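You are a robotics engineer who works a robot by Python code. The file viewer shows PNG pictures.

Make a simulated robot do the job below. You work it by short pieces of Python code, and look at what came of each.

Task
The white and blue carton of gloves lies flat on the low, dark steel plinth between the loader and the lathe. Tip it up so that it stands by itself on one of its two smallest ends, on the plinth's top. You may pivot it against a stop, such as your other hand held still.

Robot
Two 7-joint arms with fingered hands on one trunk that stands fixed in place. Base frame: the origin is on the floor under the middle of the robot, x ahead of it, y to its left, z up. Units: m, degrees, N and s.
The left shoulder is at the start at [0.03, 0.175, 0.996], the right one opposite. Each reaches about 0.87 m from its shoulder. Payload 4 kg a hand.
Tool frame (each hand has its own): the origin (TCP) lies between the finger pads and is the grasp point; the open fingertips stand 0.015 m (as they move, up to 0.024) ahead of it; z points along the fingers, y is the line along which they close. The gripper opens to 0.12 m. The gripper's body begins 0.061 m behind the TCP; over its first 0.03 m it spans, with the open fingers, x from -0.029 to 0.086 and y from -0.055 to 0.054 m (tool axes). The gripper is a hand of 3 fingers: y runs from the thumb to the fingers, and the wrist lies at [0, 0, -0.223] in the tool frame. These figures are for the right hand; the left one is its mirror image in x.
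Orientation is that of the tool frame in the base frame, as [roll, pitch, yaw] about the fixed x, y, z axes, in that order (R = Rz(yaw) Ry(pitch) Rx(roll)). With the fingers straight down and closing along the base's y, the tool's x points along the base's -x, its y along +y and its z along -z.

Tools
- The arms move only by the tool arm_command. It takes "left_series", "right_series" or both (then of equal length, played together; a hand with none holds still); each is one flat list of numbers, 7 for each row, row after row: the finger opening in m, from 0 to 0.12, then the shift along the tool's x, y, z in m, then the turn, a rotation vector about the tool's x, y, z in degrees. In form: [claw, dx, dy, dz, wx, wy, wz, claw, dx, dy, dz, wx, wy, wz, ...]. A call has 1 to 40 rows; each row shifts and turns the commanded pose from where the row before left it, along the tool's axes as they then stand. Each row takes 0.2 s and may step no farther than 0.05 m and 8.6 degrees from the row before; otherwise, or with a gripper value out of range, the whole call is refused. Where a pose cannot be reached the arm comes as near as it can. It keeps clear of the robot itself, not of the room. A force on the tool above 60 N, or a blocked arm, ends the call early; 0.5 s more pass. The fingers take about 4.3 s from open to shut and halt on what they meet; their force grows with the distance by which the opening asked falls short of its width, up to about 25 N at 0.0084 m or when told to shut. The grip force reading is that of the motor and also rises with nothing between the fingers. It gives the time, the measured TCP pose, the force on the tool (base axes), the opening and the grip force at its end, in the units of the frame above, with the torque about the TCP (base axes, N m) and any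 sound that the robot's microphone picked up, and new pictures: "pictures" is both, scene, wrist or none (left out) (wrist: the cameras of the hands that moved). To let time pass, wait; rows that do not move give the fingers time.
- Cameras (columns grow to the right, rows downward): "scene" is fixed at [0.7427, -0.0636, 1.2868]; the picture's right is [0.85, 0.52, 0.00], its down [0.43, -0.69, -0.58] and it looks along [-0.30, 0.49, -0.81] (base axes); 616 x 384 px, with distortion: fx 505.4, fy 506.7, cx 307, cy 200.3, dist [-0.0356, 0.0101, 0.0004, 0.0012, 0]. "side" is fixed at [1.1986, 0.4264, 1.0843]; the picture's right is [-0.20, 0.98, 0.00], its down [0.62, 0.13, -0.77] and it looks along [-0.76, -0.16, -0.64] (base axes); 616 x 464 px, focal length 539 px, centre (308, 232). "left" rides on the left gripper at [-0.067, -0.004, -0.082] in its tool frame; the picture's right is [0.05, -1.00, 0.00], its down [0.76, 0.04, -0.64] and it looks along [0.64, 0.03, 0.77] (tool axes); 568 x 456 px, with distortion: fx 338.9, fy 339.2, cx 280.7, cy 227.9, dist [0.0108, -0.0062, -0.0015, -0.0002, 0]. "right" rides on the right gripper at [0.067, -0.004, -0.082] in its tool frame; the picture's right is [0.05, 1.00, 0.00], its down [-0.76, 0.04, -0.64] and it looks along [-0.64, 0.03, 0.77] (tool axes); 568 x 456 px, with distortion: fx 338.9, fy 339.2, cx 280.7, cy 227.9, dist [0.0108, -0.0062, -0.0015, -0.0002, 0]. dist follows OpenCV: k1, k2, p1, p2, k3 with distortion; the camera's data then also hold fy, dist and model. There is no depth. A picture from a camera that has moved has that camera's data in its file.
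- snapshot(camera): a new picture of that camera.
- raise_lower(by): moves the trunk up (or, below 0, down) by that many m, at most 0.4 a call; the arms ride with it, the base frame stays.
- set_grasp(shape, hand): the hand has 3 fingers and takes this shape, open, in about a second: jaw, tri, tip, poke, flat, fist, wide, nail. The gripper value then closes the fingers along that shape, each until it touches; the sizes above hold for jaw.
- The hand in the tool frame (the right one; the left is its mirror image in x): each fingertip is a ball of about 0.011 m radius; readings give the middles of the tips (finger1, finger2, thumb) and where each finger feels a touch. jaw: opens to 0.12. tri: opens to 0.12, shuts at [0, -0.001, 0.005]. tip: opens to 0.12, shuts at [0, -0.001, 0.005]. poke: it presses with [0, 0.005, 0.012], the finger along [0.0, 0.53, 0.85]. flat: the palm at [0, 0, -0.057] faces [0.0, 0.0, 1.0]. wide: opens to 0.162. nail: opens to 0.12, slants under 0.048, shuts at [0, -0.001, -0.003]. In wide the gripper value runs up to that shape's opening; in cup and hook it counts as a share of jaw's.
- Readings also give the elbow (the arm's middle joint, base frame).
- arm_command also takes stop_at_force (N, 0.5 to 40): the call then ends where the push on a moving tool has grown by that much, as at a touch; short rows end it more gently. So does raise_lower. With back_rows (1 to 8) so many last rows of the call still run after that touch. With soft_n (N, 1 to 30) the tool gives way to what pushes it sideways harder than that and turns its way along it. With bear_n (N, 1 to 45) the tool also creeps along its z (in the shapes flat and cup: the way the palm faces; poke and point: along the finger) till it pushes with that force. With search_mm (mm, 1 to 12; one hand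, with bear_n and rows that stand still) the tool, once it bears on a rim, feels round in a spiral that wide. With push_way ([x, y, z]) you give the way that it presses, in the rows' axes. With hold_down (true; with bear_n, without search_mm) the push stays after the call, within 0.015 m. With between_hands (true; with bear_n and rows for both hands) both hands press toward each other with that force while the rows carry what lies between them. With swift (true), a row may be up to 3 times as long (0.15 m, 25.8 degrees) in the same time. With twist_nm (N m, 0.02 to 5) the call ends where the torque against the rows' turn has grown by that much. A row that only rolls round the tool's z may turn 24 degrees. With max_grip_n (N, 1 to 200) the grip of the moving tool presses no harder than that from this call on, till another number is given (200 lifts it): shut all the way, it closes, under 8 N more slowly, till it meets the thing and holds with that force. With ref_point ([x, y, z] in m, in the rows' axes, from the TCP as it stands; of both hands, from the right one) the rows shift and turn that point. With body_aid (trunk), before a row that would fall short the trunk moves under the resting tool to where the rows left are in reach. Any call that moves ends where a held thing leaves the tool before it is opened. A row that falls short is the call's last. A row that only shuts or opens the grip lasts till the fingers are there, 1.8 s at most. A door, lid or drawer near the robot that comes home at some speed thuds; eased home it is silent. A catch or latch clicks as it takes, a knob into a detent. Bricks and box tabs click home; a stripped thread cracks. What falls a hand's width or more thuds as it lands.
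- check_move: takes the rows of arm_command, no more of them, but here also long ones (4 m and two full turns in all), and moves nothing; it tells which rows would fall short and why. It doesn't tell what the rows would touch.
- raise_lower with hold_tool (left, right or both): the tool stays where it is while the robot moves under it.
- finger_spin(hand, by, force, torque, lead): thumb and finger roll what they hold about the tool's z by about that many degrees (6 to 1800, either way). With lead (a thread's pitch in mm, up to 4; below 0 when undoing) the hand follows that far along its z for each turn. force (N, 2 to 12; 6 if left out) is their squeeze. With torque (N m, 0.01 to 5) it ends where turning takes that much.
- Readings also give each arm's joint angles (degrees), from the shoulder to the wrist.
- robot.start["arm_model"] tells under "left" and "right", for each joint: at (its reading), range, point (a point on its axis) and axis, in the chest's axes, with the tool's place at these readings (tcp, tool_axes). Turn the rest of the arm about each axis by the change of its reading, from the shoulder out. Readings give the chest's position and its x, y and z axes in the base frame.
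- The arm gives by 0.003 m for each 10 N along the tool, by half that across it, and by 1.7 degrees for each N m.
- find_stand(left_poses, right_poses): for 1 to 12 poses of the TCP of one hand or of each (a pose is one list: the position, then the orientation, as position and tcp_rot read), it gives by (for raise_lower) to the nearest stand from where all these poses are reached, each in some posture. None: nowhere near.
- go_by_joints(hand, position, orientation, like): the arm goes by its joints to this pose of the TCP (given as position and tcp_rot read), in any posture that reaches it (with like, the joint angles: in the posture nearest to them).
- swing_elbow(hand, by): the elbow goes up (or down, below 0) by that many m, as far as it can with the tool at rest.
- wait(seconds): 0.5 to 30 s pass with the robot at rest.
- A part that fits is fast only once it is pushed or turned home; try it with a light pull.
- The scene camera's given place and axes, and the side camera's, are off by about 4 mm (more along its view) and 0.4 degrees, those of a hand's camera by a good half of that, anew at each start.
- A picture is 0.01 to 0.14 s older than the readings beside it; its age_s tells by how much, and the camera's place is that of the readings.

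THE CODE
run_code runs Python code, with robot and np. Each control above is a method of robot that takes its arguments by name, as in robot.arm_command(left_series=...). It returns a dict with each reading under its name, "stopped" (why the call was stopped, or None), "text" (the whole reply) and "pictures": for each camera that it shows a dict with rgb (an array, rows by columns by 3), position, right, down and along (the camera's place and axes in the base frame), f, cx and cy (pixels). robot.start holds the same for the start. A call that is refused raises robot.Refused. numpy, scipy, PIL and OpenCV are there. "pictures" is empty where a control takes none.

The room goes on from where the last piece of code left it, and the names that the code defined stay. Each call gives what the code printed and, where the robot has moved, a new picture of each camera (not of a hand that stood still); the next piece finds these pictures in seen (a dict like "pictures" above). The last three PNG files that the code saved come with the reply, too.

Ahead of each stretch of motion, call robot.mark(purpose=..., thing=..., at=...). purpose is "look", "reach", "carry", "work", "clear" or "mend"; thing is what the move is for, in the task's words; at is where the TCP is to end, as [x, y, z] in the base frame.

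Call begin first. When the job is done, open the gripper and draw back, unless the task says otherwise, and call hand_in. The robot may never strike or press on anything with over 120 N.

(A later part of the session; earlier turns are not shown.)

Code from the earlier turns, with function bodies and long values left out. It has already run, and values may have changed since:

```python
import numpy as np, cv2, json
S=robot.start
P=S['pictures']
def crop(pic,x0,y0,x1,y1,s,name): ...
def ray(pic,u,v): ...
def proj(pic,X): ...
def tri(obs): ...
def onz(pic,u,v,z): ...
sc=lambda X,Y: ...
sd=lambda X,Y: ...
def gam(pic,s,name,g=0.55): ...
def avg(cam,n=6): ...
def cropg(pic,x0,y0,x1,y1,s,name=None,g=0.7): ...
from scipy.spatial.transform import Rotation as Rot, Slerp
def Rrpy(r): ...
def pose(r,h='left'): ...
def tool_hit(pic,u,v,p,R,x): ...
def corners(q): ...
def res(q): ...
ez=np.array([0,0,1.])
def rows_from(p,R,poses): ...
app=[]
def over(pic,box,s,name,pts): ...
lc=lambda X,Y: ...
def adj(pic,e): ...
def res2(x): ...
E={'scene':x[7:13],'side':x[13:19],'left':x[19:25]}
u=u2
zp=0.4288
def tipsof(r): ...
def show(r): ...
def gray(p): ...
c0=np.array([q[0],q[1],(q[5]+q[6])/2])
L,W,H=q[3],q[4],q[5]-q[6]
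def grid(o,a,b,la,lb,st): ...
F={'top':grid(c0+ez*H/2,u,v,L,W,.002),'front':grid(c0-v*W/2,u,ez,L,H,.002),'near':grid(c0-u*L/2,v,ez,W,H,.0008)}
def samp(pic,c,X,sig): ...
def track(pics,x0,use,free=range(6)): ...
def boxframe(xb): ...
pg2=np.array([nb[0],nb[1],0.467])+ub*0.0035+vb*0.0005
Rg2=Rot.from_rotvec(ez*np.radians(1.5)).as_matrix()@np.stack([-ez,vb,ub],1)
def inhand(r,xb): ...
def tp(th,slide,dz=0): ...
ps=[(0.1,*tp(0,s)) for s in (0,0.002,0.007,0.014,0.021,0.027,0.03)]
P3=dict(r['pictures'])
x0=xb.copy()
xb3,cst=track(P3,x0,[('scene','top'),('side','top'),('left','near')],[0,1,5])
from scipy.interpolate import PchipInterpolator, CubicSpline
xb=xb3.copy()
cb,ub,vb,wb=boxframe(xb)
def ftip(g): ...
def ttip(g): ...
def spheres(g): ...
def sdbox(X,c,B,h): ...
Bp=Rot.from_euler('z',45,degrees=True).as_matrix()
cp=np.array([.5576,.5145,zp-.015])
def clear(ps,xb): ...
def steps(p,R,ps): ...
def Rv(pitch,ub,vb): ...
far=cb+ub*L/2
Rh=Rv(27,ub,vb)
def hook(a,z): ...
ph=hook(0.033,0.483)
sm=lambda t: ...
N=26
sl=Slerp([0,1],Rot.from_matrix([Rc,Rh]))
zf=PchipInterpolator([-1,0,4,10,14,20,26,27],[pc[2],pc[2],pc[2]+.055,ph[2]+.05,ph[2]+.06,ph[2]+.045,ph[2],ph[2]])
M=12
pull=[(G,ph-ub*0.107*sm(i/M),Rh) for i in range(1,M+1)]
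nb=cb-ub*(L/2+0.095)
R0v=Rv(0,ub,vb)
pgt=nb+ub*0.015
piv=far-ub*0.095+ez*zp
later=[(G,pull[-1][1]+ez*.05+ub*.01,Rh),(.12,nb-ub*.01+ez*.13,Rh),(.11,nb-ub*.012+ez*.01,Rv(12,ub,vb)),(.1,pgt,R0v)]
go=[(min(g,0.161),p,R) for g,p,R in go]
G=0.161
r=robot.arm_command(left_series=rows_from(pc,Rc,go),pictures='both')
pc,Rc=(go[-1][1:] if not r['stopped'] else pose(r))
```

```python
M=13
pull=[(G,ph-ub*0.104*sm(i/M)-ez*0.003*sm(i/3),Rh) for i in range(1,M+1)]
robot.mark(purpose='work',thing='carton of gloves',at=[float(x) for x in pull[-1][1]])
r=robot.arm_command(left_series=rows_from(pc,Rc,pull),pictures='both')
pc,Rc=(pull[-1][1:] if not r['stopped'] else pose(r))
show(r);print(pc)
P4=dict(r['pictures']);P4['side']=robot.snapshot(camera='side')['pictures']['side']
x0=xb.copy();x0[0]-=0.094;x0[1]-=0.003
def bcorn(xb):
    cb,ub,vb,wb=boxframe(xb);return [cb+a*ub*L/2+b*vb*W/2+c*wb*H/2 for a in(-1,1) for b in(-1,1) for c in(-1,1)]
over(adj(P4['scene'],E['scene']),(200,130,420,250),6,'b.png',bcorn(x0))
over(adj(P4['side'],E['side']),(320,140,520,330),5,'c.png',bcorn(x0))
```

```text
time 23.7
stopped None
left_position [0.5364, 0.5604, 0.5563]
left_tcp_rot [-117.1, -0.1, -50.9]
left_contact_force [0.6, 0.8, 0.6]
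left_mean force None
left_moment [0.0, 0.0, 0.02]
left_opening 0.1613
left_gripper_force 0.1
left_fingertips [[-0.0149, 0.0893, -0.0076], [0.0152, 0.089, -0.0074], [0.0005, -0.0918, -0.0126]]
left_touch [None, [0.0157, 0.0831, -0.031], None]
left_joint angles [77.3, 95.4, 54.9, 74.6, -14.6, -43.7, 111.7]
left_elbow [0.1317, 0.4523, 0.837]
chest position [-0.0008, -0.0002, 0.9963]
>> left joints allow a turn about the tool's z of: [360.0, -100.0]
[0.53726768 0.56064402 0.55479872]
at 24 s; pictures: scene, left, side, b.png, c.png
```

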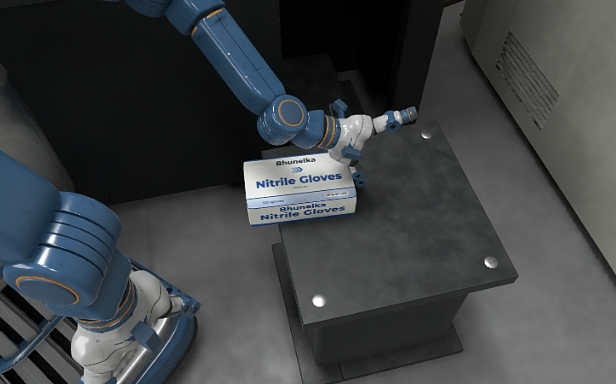

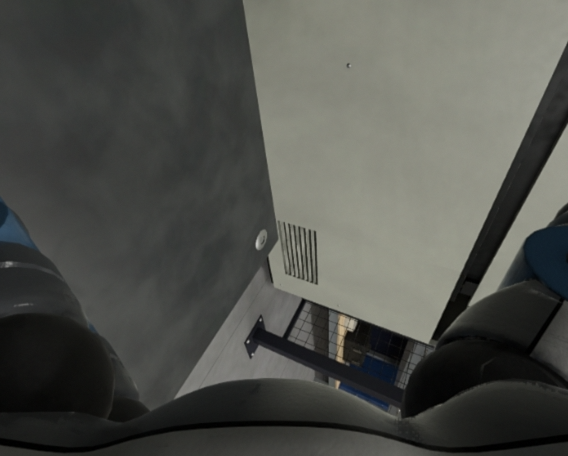

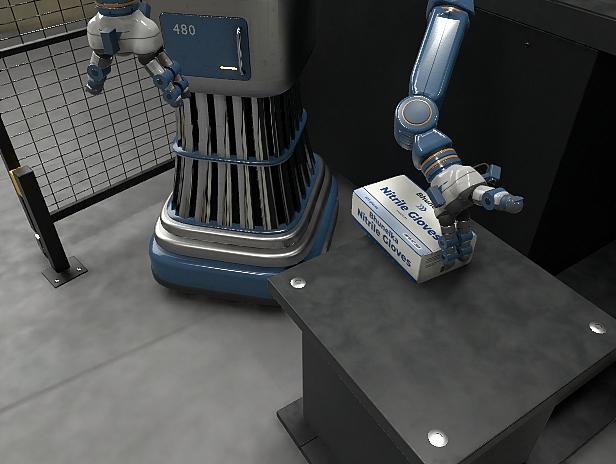

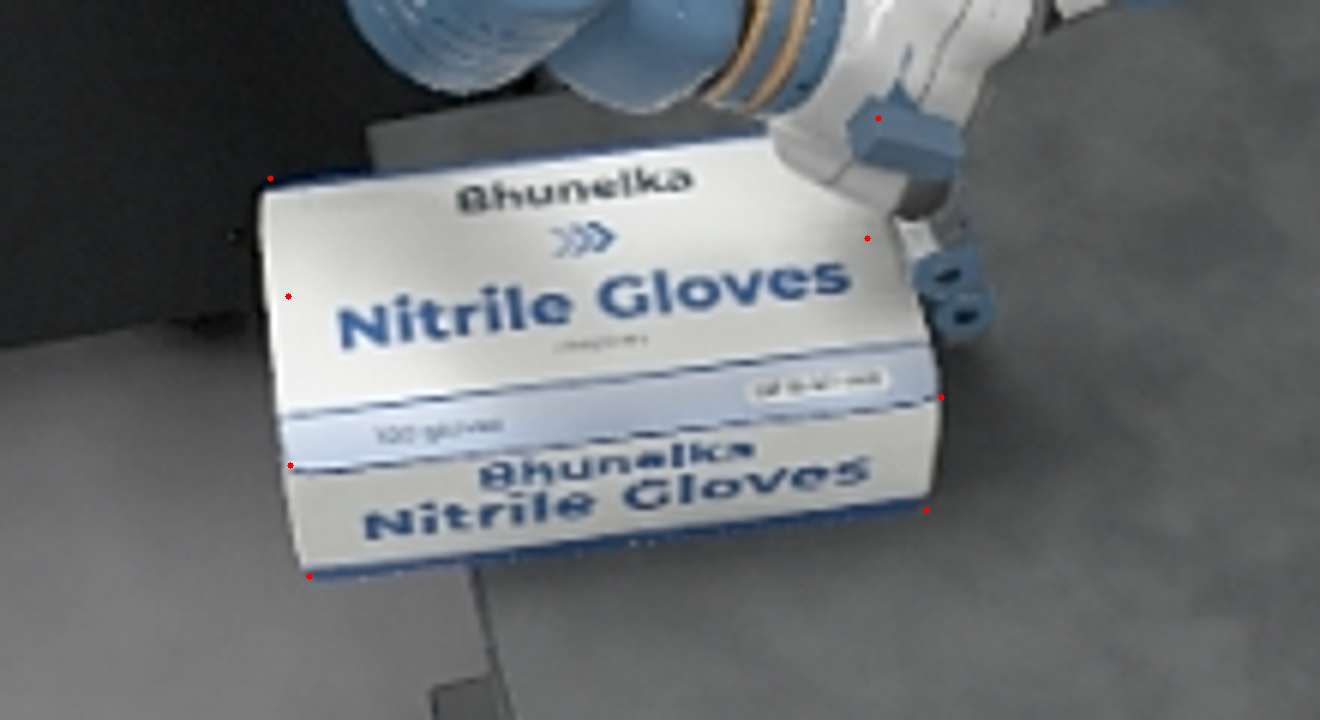

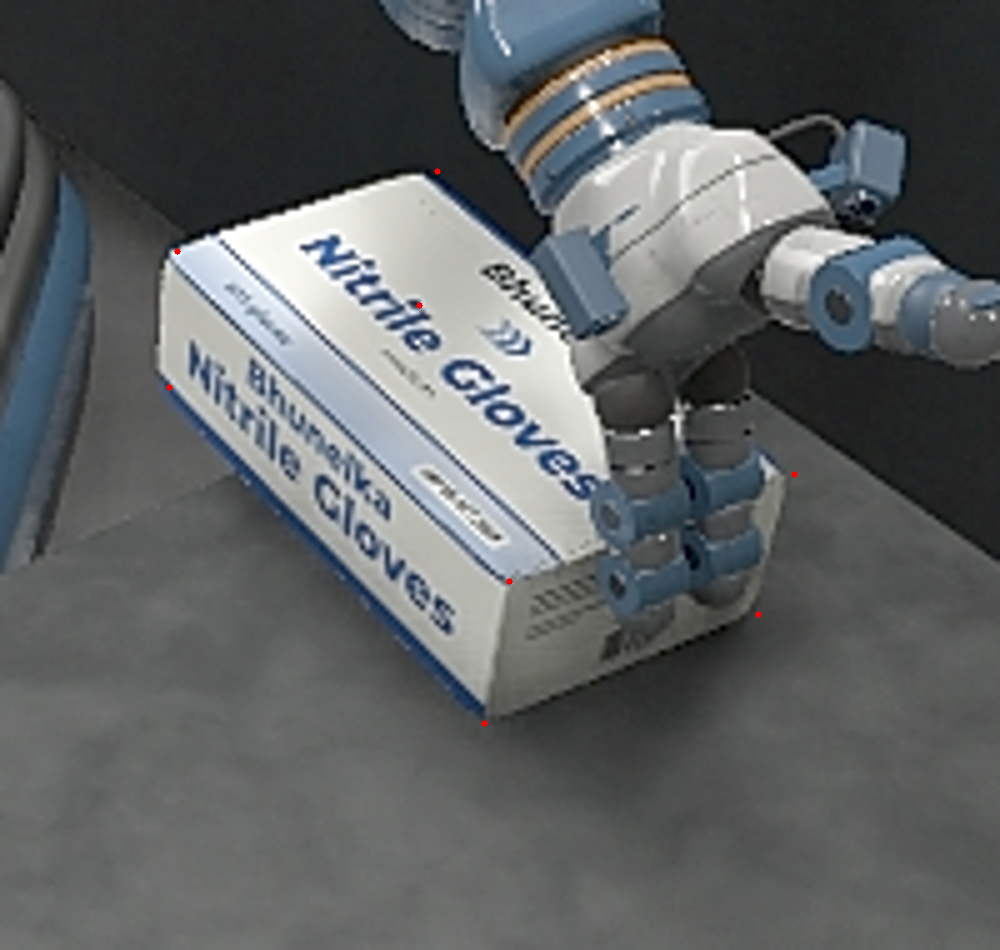

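```python
F['toph']=F['top'][(F['top']-c0)@u<0.0]
xb4,cst=track(P4,x0,[('scene','toph'),('side','toph'),('scene','front'),('side','front')],[0,1,5]);print(xb4.round(4),np.degrees(xb4[5]),cst)
cb,ub,vb,wb=boxframe(xb4);nb=cb-ub*L/2;print('near',nb,'overhang',(0.7785-nb[0]-nb[1])/2**.5)
def onplane(pic,u_,v_,n,d):
    o,r_=ray(pic,u_,v_);n=np.array(n,float);return o+r_*(d-o@n)/(r_@n)
for d in (0.625,0.59,0.56):
    print(d,[onplane(P['side'],a/2,b/2,[-1,1,0],d).round(3) for a,b in [(950,20),(1195,100),(1000,0),(1232,65)]],[onplane(P['scene'],a/2,b/2,[-1,1,0],d).round(3) for a,b in [(0,20),(90,0)]])
AM=S['arm_model']['left'];CH=np.array([-0.0008,-0.0001,0.9963])
def fk(j):
    R=np.eye(3);t=np.zeros(3);Ps=[];As=[]
    for k in range(7):
        p=np.array(AM['point'][k]);a=np.array(AM['axis'][k]);Ps.append(R@p+t+CH);As.append(R@a)
        Q=Rot.from_rotvec(a*np.radians(j[k]-AM['at'][k])).as_matrix();t=R@(p-Q@p)+t;R=R@Q
    return R@np.array(AM['tcp'])+t+CH,R@np.array(AM['tool_axes']).T,np.array(Ps),np.array(As)
def sim(j,ps):
    j=np.array(j,float);o=[]
    for g,p,R in ps:
        for it in range(6):
            a,B,Ps,As=fk(j);e=np.r_[p-a,Rot.from_matrix(R@B.T).as_rotvec()]
            J=np.r_[np.cross(As,a-Ps).T,As.T];j=j+np.degrees(np.linalg.pinv(J,rcond=1e-4)@e)*(0.5 if it<2 else 1)
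        o.append((j.copy(),fk(j)[2]))
    return o
print('model check',sim([57.2,101.3,58.4,30.3,-13.1,-18.9,115.1],pull)[-1][0].round(1),r['left_joint angles'])
print('model check',sim(S['left_joint angles'],app)[-1][0].round(1),[68.6,108.5,6.6,76.1,-36.5,-102.0,65.7])
# fingertip path (along, z, pitch, opening)
t0=pc+Rc@ftip(G);a0=(t0-nb)@ub;l0=(t0-nb)@vb;zc=cb[2]
g1=0.096;zt=zc-ftip(g1)[1]
K=[-1,0,4,9,14,18,22,25,28,29]
fa=PchipInterpolator([-1,0,2,5,9,13,17,21,24,28,29],[a0,a0,a0+.004,a0-.025,.09,0.0,-.030,-.028,-.008,.024,.024])
fz=PchipInterpolator([-1,0,4,9,13,17,21,24,28,29],[t0[2],t0[2],.524,.532,.525,.478,.418,zt,zt,zt])
fp=PchipInterpolator([-1,0,13,21,28,29],[27,27,24,11,0,0])
Ry0=Rv(27,ub,vb).T@Rc
back=[]
for i in range(1,29):
    g=G+(g1-G)*np.clip((i-3)/16,0,1);R=Rv(float(fp(i)),ub,vb)@Rot.from_rotvec(Rot.from_matrix(Ry0).as_rotvec()*(1-sm(i/12))).as_matrix()
    t=nb+ub*fa(i)+vb*l0*(1-sm(i/12));t[2]=fz(i)
    back.append((g,t-R@ftip(g),R))
print(steps(pc,Rc,back));print(clear(back,xb4))
print(robot.check_move(left_series=rows_from(pc,Rc,back))['text'])
for j,Ps in sim(r['left_joint angles'],back)[1::2]:print(j.round(0),Ps[3].round(3),round((0.625-Ps[3][1]+Ps[3][0])/2**.5,3),Ps[5].round(3))
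```

```text
[-0.0896 -0.0057  0.      0.      0.      0.0531] 3.0427161527485302 0.7360199628319436
near [0.32308027 0.38268436 0.46199893] overhang 0.05143166994816251
0.625 [array([-0.089,  0.536,  0.702]), array([0.124, 0.749, 0.709]), array([-0.046,  0.579,  0.738]), array([0.14 , 0.765, 0.747])] [array([-0.252,  0.373,  0.694]), array([-0.187,  0.438,  0.701])]
0.59 [array([-0.057,  0.533,  0.712]), array([0.151, 0.741, 0.718]), array([-0.015,  0.575,  0.747]), array([0.167, 0.757, 0.756])] [array([-0.228,  0.362,  0.708]), array([-0.165,  0.425,  0.715])]
0.56 [array([-0.029,  0.531,  0.72 ]), array([0.174, 0.734, 0.726]), array([0.012, 0.572, 0.754]), array([0.189, 0.749, 0.763])] [array([-0.207,  0.353,  0.72 ]), array([-0.145,  0.415,  0.727])]
model check [ 76.8  95.9  54.8  73.4 -15.  -43.1 111.9] [77.3, 95.4, 54.9, 74.6, -14.6, -43.7, 111.7]
model check [  68.1  108.5    6.2   75.7  -35.9 -102.1   66.4] [68.6, 108.5, 6.6, 76.1, -36.5, -102.0, 65.7]
(np.float64(0.0369), np.float64(2.08))
[[10 18 21 21 21 23 25 26 26 26 24 22 19 15 13 16 19 19 18 18 19 19 17 14
  13 10  7  6]
 [47 61 76 84 87 89 91 92 92 92 91 93 97 97 93 88 82 74 69 67 66 62 54 46
  37 26 17 14]]
every row is in reach
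left fingertips at the last pose, as now bent (base frame): [[0.319, 0.399, 0.374], [0.339, 0.376, 0.374], [0.326, 0.385, 0.554]]
[ 77.  93.  55.  77. -12. -44. 110.] [0.132 0.458 0.851] 0.211 [0.386 0.438 0.676]
[ 80.  90.  55.  85. -10. -49. 109.] [0.117 0.47  0.866] 0.192 [0.373 0.427 0.698]
[ 84.  90.  54.  95. -13. -55. 109.] [0.092 0.476 0.865] 0.17 [0.342 0.401 0.7  ]
[ 91.  91.  51. 109. -18. -65. 109.] [0.052 0.478 0.857] 0.141 [0.288 0.354 0.7  ]
[ 96.  93.  46. 118. -25. -73. 109.] [0.022 0.473 0.845] 0.123 [0.241 0.314 0.696]
[100.  95.  40. 123. -32. -78. 109.] [-0.002  0.464  0.831] 0.112 [0.201 0.279 0.687]
[101.  98.  36. 124. -38. -81. 110.] [-0.015  0.454  0.817] 0.11 [0.176 0.258 0.672]
[102. 102.  30. 118. -47. -82. 114.] [-0.022  0.437  0.794] 0.118 [0.156 0.242 0.633]
[102. 107.  27. 109. -54. -83. 120.] [-0.019  0.418  0.772] 0.133 [0.146 0.233 0.587]
[101. 112.  25.  98. -60. -83. 126.] [-0.011  0.396  0.748] 0.154 [0.139 0.228 0.537]
[100. 116.  25.  90. -64. -84. 131.] [-0.003  0.38   0.734] 0.171 [0.138 0.227 0.506]
[ 98. 119.  26.  82. -67. -85. 135.] [0.009 0.368 0.724] 0.188 [0.146 0.233 0.482]
[ 95. 121.  27.  76. -69. -86. 138.] [0.021 0.362 0.719] 0.201 [0.157 0.243 0.468]
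[ 94. 121.  29.  73. -69. -86. 140.] [0.028 0.359 0.717] 0.208 [0.166 0.25  0.462]
at 24 s; pictures: scene, side
```

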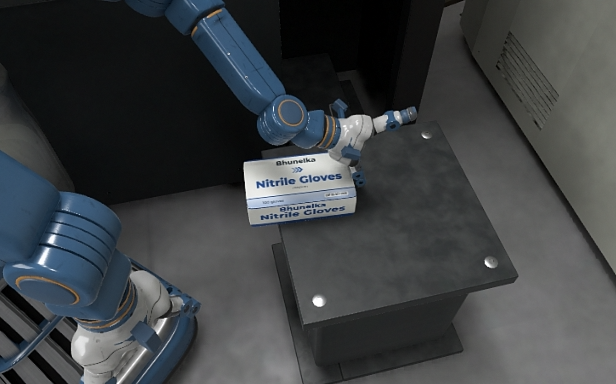

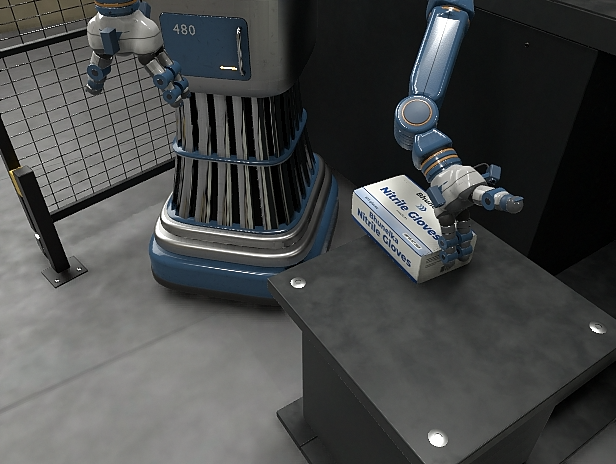

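```python
def swing(j,dz):
    j=np.array(j,float);a0_,B0,Ps,_=fk(j);z0=Ps[3][2]
    for it in range(400):
        a,B,Ps,As=fk(j)
        if Ps[3][2]>=z0+dz:break
        J=np.r_[np.cross(As,a-Ps).T,As.T];n=np.linalg.svd(J)[2][-1]
        if fk(j+n*.1)[2][3][2]<Ps[3][2]:n=-n
        j=sim(j+n*.5,[(0,a0_,B0)])[0][0]
    return j
pgt,Rgt=back[-1][1:];piv=cb+ub*L/2;piv[2]=zp
tipp=[]
for th in np.linspace(0,90,19)[1:]:
    Q=Rot.from_rotvec(vb*np.radians(th)).as_matrix();tipp.append((.06,piv+Q@(pgt-piv),Q@Rgt))
for dz in (0,.02,.03,.04,.05):
    j=swing(r['left_joint angles'],dz);o=sim(j,back+tipp)
    J=np.array([a for a,b in o]);d=np.array([(0.625-b[3][1]+b[3][0])/2**.5 for a,b in o])
    print(dz,j.round(0),fk(j)[2][3].round(3),'min d',d[:28].min().round(3),d[28:].min().round(3),'\n   ',J.min(0).round(0),J.max(0).round(0),J[27].round(0),J[-1].round(0),np.abs(np.diff(J,axis=0)).max(0).round(0))
```

```text
0 [ 77.  95.  55.  75. -15. -44. 112.] [0.13  0.453 0.84 ] min d 0.11 0.123 
    [ 58.  71.  25.  43. -69. -86.  26.] [102. 121.  63. 124.  96. -43. 140.] [ 94. 121.  29.  73. -69. -86. 140.] [ 58.  82.  63.  43.  96. -72.  26.] [ 7.  5.  4. 19. 12.  7. 12.]
0.02 [ 74.  91.  47.  75. -13. -45. 120.] [0.147 0.457 0.861] min d 0.126 0.138 
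    [ 56.  65.  20.  43. -61. -92.  25.] [ 95. 119.  54. 124. 105. -45. 142.] [ 88. 119.  23.  73. -61. -91. 142.] [ 56.  79.  54.  43. 105. -69.  25.] [ 6.  6.  3. 19. 15.  8. 13.]
0.03 [ 72.  89.  44.  75. -12. -46. 124.] [0.155 0.458 0.87 ] min d 0.136 0.147 
    [ 55.  62.  18.  43. -58. -95.  25.] [ 91. 118.  49. 124. 109. -41. 144.] [ 85. 118.  21.  73. -58. -94. 144.] [ 55.  78.  49.  43. 109. -67.  25.] [ 6.  6.  3. 19. 16.  9. 15.]
0.04 [ 70.  87.  40.  75. -11. -46. 128.] [0.165 0.458 0.88 ] min d 0.149 0.159 
    [ 54.  59.  15.  43. -53. -97.  24.] [ 87. 117.  45. 124. 114. -36. 146.] [ 82. 117.  18.  73. -53. -97. 146.] [ 54.  77.  45.  43. 114. -65.  24.] [ 5.  7.  3. 19. 18. 10. 17.]
0.05 [ 68.  86.  35.  75. -10. -47. 132.] [0.176 0.456 0.89 ] min d 0.165 0.173 
    [  53.   56.   13.   43.  -49. -100.   23.] [ 82. 116.  40. 124. 119. -31. 148.] [ 79. 116.  15.  73. -49. -99. 148.] [ 53.  75.  40.  43. 119. -64.  23.] [ 5.  7.  4. 19. 21. 11. 20.]
at 24 s; pictures: none, as the robot has not moved
```

```python
robot.mark(purpose='reach',thing='carton of gloves',at=[float(x) for x in pgt])
r=robot.swing_elbow(hand='left',by=0.052);show(r)
fa=PchipInterpolator([-1,0,2,5,9,14,18,23,24],[a0,a0,a0+.004,a0-.025,.10,-0.006,-.032,-.024,-.024])
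fz=PchipInterpolator([-1,0,4,9,14,18,23,24],[t0[2],t0[2],.524,.533,.526,.472,zt,zt])
fp=PchipInterpolator([-1,0,14,23,24],[27,27,24,6,6])
back=[]
for i in range(1,24):
    g=G+(g1-G)*np.clip((i-3)/16,0,1);R=Rv(float(fp(i)),ub,vb)@Rot.from_rotvec(Rot.from_matrix(Ry0).as_rotvec()*(1-sm(i/12))).as_matrix()
    t=nb+ub*fa(i)+vb*l0*(1-sm(i/12));t[2]=fz(i)
    back.append((g,t-R@ftip(g),R))
print(steps(pc,Rc,back));cl=clear(back,xb4);print(cl)
o=sim(r['left_joint angles'],back);dmin=min((0.625-b[3][1]+b[3][0])/2**.5 for a,b in o);print(dmin)
ck=robot.check_move(left_series=rows_from(pc,Rc,back))['text'];print(ck)
if ck.startswith('every row') and dmin>0.15 and cl[:,1:].min()>=10 and np.linalg.norm(pose(r)[0]-pc)<0.004:
    r=robot.arm_command(left_series=rows_from(pc,Rc,back),pictures='both')
    pc,Rc=(back[-1][1:] if not r['stopped'] else pose(r))
    show(r);print(pc,Rot.from_matrix(Rc.T@pose(r)[1]).as_rotvec(degrees=True))
    print([[round(float((t-nb)@a),4) for a in (ub,vb,ez)] for t in tipsof(r)])
```

```text
time 24.8
stopped None
left_position [0.5365, 0.5603, 0.5564]
left_tcp_rot [-117.0, -0.2, -50.9]
left_contact_force [0.5, 1.1, 0.4]
left_mean force None
left_moment [-0.04, -0.03, -0.01]
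left_opening 0.1613
left_gripper_force 0.1
left_fingertips [[-0.0148, 0.0881, -0.0076], [0.0146, 0.0915, -0.0108], [0.0005, -0.0918, -0.0126]]
left_touch [None, [0.015, 0.0855, -0.0334], None]
left_joint angles [68.0, 85.8, 36.2, 74.8, -10.7, -47.1, 131.5]
left_elbow [0.1764, 0.4579, 0.8853]
chest position [-0.0004, 0.0002, 0.994]
(np.float64(0.0336), np.float64(2.89))
[[ 10  18  21  21  21  24  26  27  27  27  26  25  23  21  18  15  19  21
   20  18  17  22  18]
 [ 47  61  76  84  87  90  92  93  93  93  92  93  97 101  99  94  87  80
   73  67  64  63  62]]
0.16130532459016078
every row is in reach
left fingertips at the last pose, as now bent (base frame): [[0.281, 0.367, 0.377], [0.295, 0.339, 0.373], [0.301, 0.364, 0.555]]
time 29.9
stopped None
left_position [0.3032, 0.3657, 0.4638]
left_tcp_rot [-95.8, -0.1, -49.8]
left_contact_force [-0.3, 0.1, -0.4]
left_mean force None
left_moment [0.02, -0.03, -0.01]
left_opening 0.0955
left_gripper_force 0.1
left_fingertips [[-0.0155, 0.0583, 0.0055], [0.0149, 0.0588, 0.0049], [-0.0007, -0.06, 0.0032]]
left_touch None
left_joint angles [82.2, 113.5, 12.5, 84.9, -48.9, -101.5, 142.8]
left_elbow [0.0738, 0.3881, 0.7435]
chest position [0.0002, 0.0002, 0.9953]
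>> left joints allow a turn about the tool's z of: [340.0, -30.0]
[0.30385563 0.36646628 0.46244378] [ 0.20004246 -0.03819389 -0.10447954]
[[-0.0266, 0.0152, -0.0568], [-0.0272, -0.0152, -0.0572], [-0.0169, 0.0006, 0.0612]]
at 30 s; pictures: scene, left, side
```

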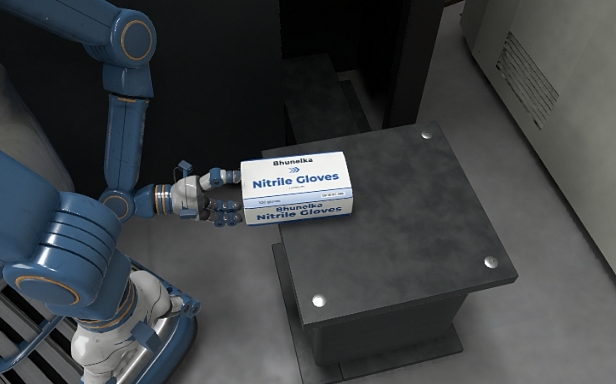

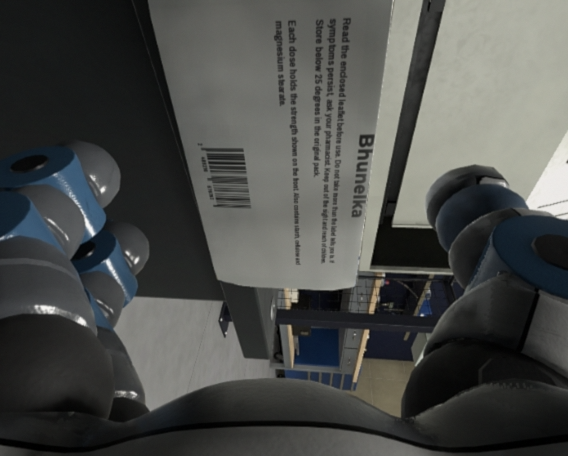

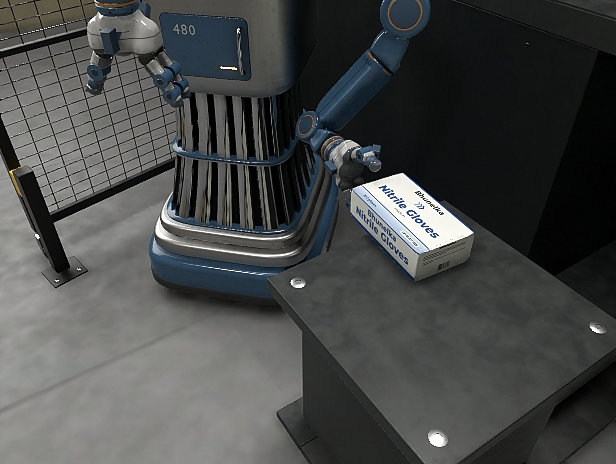

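```python
P5=dict(seen)
ALL=[('scene','top'),('side','top'),('scene','front'),('side','front')]
xb5,cst=track(P5,xb4,ALL,[0,1,5]);print(xb5.round(4),np.degrees(xb5[5]),cst)
cb,ub,vb,wb=boxframe(xb5);nb=cb-ub*L/2;print('near',nb,'overhang',(0.7785-nb[0]-nb[1])/2**.5)
pgt=nb+ub*0.021;Rgt=Rv(0,ub,vb)
sl=Slerp([0,1],Rot.from_matrix([Rc,Rgt]))
ps=[(g,pc+(pgt-pc)*sm(i/6),sl(sm(i/5)).as_matrix()) for i,g in zip(range(1,7),(.096,.096,.096,.092,.088,.084))]
cl=clear(ps,xb5);print(cl)
ps+=[(g,pgt,Rgt) for g in (.072,.066,.045,.045,.045)]
ck=robot.check_move(left_series=rows_from(pc,Rc,ps))['text'];print(ck)
if ck.startswith('every row') and cl[1].min()>8 and np.abs(xb5-xb4)[:2].max()<0.012:
    robot.mark(purpose='reach',thing='carton of gloves',at=[float(x) for x in pgt])
    r=robot.arm_command(left_series=rows_from(pc,Rc,ps),max_grip_n=18,pictures='both')
    pc,Rc=(ps[-1][1:] if not r['stopped'] else pose(r))
    show(r);print(pc,Rot.from_matrix(Rc.T@pose(r)[1]).as_rotvec(degrees=True))
    print([[round(float((t-nb)@a),4) for a in (ub,vb,ez)] for t in tipsof(r)])
```

```text
[-0.096  -0.0055  0.      0.      0.      0.0429] 2.4604942685946436 0.08656807804215122
near [0.3171682  0.37980921 0.46199893] overhang 0.05764517424187887
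[[15 14 12  7  4  2]
 [58 49 38 26 18 14]]
every row is in reach
left fingertips at the last pose, as now bent (base frame): [[0.327, 0.407, 0.405], [0.346, 0.384, 0.404], [0.335, 0.394, 0.523]]
time 33.3
stopped None
left_position [0.3315, 0.392, 0.4634]
left_tcp_rot [-89.9, -0.2, -50.4]
left_contact_force [0.8, 0.3, 0.4]
left_mean force [0.26, -0.04, -0.21]
left_moment [-0.03, 0.04, 0.0]
left_opening 0.0606
left_gripper_force 17.7
left_fingertips [[-0.0151, 0.0418, 0.0048], [0.0153, 0.0424, 0.0044], [0.0002, -0.0396, 0.0032]]
left_touch [[-0.0154, 0.0338, 0.0044], [0.0146, 0.0339, 0.0041], [-0.001, -0.0308, 0.0025]]
left_joint angles [79.7, 115.3, 15.0, 74.6, -50.4, -99.4, 147.2]
left_elbow [0.0898, 0.3781, 0.737]
chest position [0.0003, 0.0003, 0.9953]
>> left joints allow a turn about the tool's z of: [360.0, -30.0]
[0.33335621 0.39318637 0.46199893] [ 0.10005392 -0.03112765 -0.19997293]
[[0.0237, 0.0152, -0.0404], [0.0233, -0.0152, -0.0409], [0.0219, 0.0002, 0.041]]
at 33 s; pictures: scene, left, side
```

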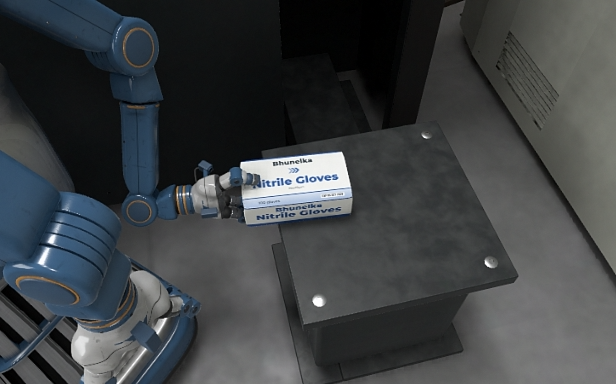

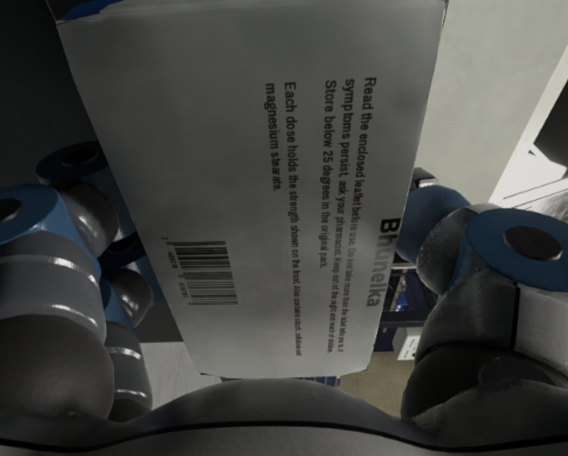

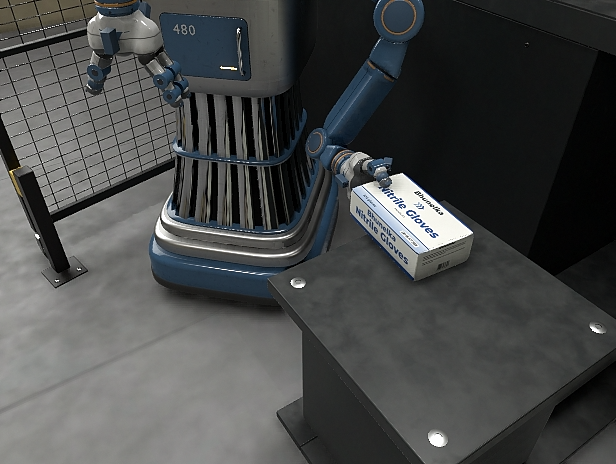

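```python
pm,Rm=pose(r);off=pc-pm
piv=cb+ub*L/2;piv[2]=zp
lever=pm-piv;Rg0=Rc.copy()
Pg=dict(seen)
def tp(th,dz=0):
    Q=Rot.from_rotvec(vb*np.radians(th)).as_matrix()
    return piv+Q@lever+off+ez*dz,Q@Rg0
ps=[(0.045,*tp(55*sm(i/13),-0.001*sm(i/4))) for i in range(1,14)]
rest=[(0.045,*tp(55+35*sm(i/10),-0.001)) for i in range(1,11)]
ck=robot.check_move(left_series=rows_from(pc,Rc,ps+rest))['text'];print(ck,steps(pc,Rc,ps))
o=sim(r['left_joint angles'],ps+rest);dmin=min((0.625-b[3][1]+b[3][0])/2**.5 for a,b in o);print(dmin)
if ck.startswith('every row') and dmin>0.15:
    robot.mark(purpose='work',thing='carton of gloves',at=[float(x) for x in tp(90)[0]])
    r=robot.arm_command(left_series=rows_from(pc,Rc,ps),pictures='both')
    pc,Rc=(ps[-1][1:] if not r['stopped'] else pose(r))
    show(r);print(pc,pc-pose(r)[0],off,Rot.from_matrix(Rc.T@pose(r)[1]).as_rotvec(degrees=True))
    P6=dict(r['pictures']);P6['side']=robot.snapshot(camera='side')['pictures']['side']
    pn,Rn=pose(r)
    held=[pn+Rn@Rm.T@(X-pm) for X in bcorn(xb5)];print(np.round(held,4))
    over(adj(P6['scene'],E['scene']),(220,50,440,250),5,'b.png',held)
    over(adj(P6['side'],E['side']),(320,90,540,330),4,'c.png',held)
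```

```text
every row is in reach
left fingertips at the last pose, as now bent (base frame): [[0.464, 0.521, 0.614], [0.483, 0.498, 0.615], [0.536, 0.562, 0.616]] (np.float64(0.0214), np.float64(6.33))
0.17140829261434107
time 36.4
stopped None
left_position [0.4175, 0.462, 0.6044]
left_tcp_rot [-144.9, -0.1, -50.2]
left_contact_force [-1.9, -0.4, 1.1]
left_mean force None
left_moment [0.05, -0.03, -0.01]
left_opening 0.06
left_gripper_force 18.2
left_fingertips [[-0.0151, 0.0418, 0.0048], [0.0154, 0.0415, 0.0047], [0.0002, -0.0396, 0.0032]]
left_touch [[-0.0145, 0.0339, 0.0049], [0.0147, 0.0339, 0.0049], [0.0001, -0.0312, 0.0027]]
left_joint angles [72.4, 62.2, 35.9, 113.6, 27.2, -48.6, 116.8]
left_elbow [0.1451, 0.4904, 1.0206]
chest position [0.0001, 0.0001, 0.9956]
>> left joints allow a turn about the tool's z of: [360.0, -120.0]
[0.41785547 0.46301338 0.60237166] [ 0.00035547  0.00101338 -0.00202834] [ 0.00185621  0.00118637 -0.00140107] [ 0.10020138 -0.0507693  -0.24649909]
[[0.4258 0.3913 0.6003]
 [0.467  0.4254 0.6378]
 [0.3499 0.483  0.6003]
 [0.3911 0.5171 0.6377]
 [0.5184 0.4678 0.4287]
 [0.5596 0.502  0.4662]
 [0.4425 0.5595 0.4287]
 [0.4837 0.5937 0.4662]]
at 36 s; pictures: scene, left, side, b.png, c.png
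```

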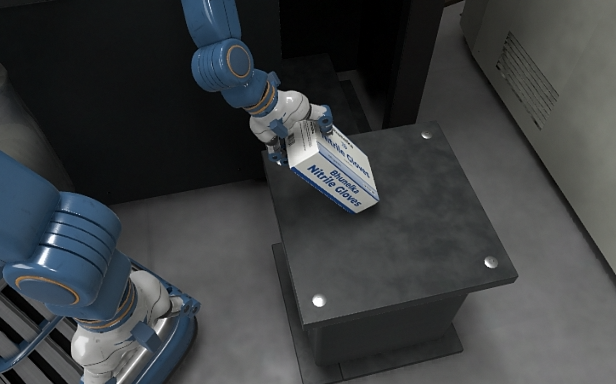

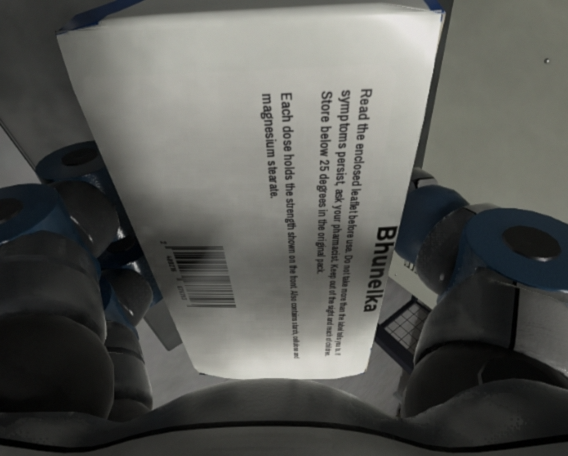

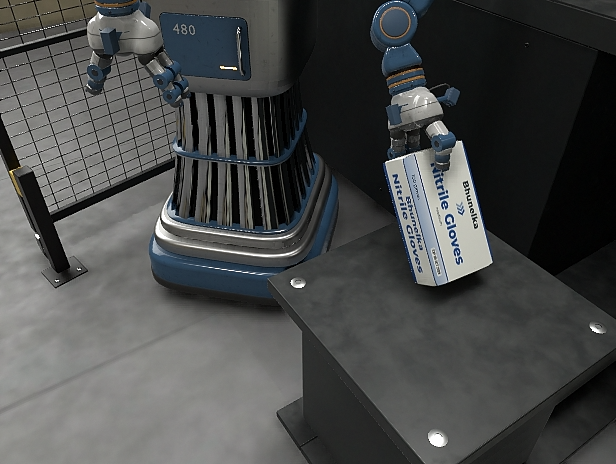

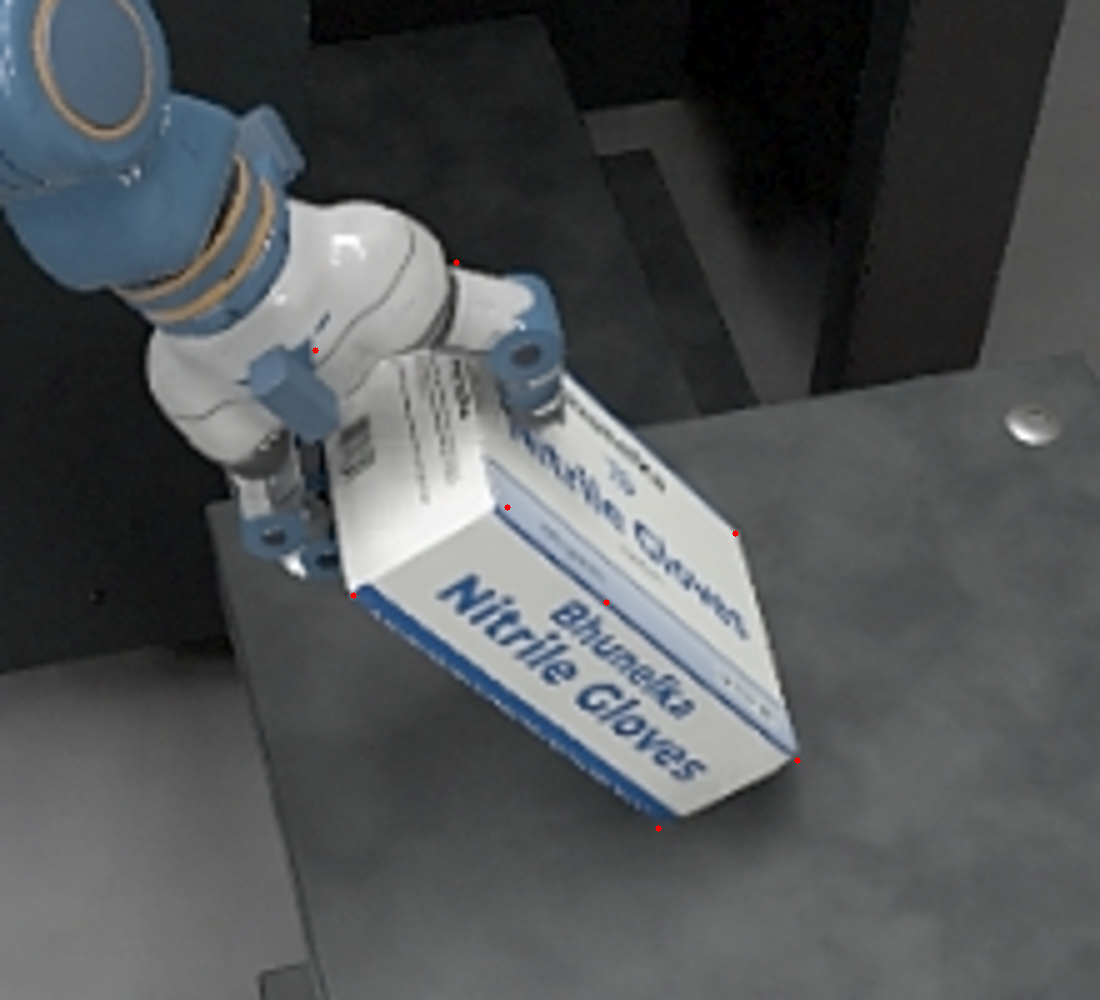

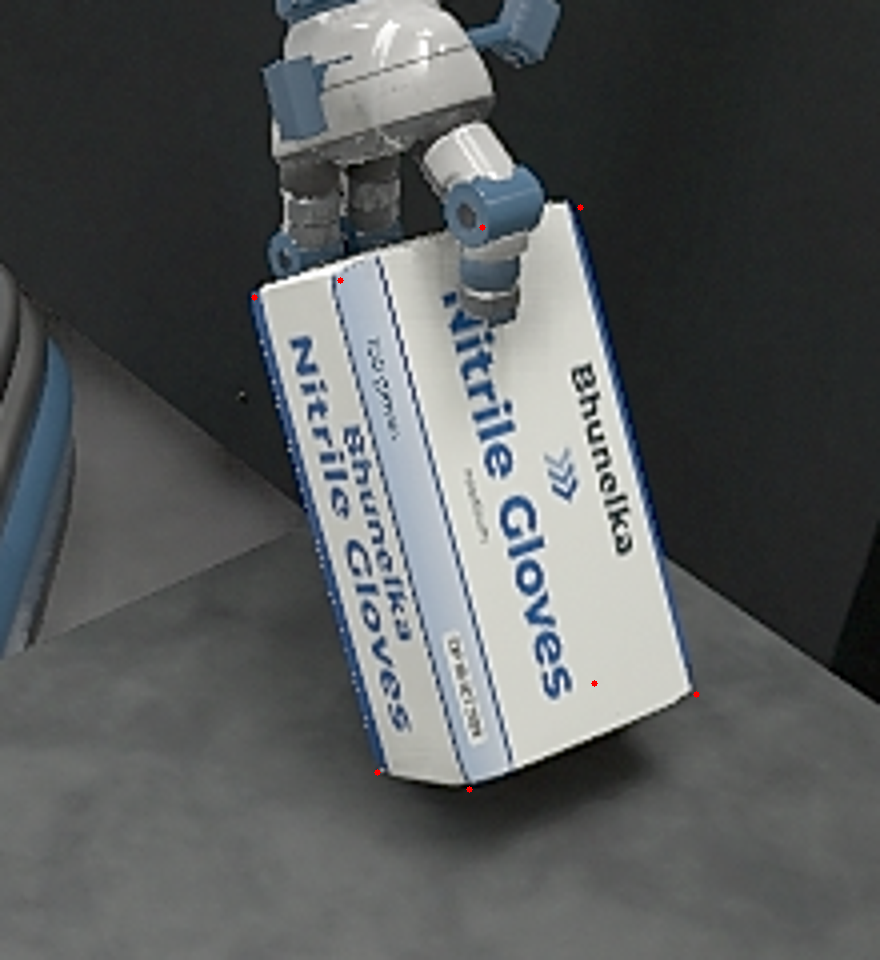

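```python
rest=[]
for i in range(1,11):
    p,R=tp(55+35*sm(i/10),-0.001+0.0005*sm(i/10));rest.append((0.045,p-ub*0.001*sm(i/10),R))
robot.mark(purpose='work',thing='carton of gloves',at=[float(x) for x in rest[-1][1]])
r=robot.arm_command(left_series=rows_from(pc,Rc,rest),pictures='both')
pc,Rc=(rest[-1][1:] if not r['stopped'] else pose(r))
show(r);print(pc,pc-pose(r)[0],Rot.from_matrix(Rc.T@pose(r)[1]).as_rotvec(degrees=True))
P7=dict(r['pictures']);P7['side']=robot.snapshot(camera='side')['pictures']['side']
pn,Rn=pose(r)
held=[pn+Rn@Rm.T@(X-pm) for X in bcorn(xb5)];print(np.round(held,4))
over(adj(P7['scene'],E['scene']),(250,50,450,250),5,'b.png',held)
over(adj(P7['side'],E['side']),(360,90,580,330),4,'c.png',held)
```

```text
time 38.9
stopped None
left_position [0.5062, 0.5372, 0.6224]
left_tcp_rot [-179.7, -0.3, -50.5]
left_contact_force [-0.6, 1.8, 4.0]
left_mean force None
left_moment [0.04, 0.0, 0.0]
left_opening 0.0599
left_gripper_force 18.1
left_fingertips [[-0.0151, 0.0418, 0.0048], [0.0154, 0.0415, 0.0047], [0.0002, -0.0396, 0.0032]]
left_touch [[-0.015, 0.0336, 0.0033], [0.0146, 0.0344, 0.0039], [-0.0004, -0.031, 0.0023]]
left_joint angles [53.3, 73.5, 38.0, 47.2, 120.1, -61.6, 24.0]
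left_elbow [0.2437, 0.4314, 0.974]
chest position [0.0001, 0.0002, 0.9956]
>> left joints allow a turn about the tool's z of: [200.0, -160.0]
[0.50617927 0.53600084 0.61749479] [-2.07315164e-05 -1.19915692e-03 -4.90520926e-03] [0.29981851 0.30018004 0.06826113]
[[0.5176 0.4694 0.6414]
 [0.5681 0.5108 0.6417]
 [0.4422 0.5615 0.6408]
 [0.4928 0.6029 0.641 ]
 [0.5189 0.4689 0.432 ]
 [0.5695 0.5103 0.4323]
 [0.4435 0.561  0.4313]
 [0.4941 0.6024 0.4316]]
at 39 s; pictures: scene, left, side, b.png, c.png
```

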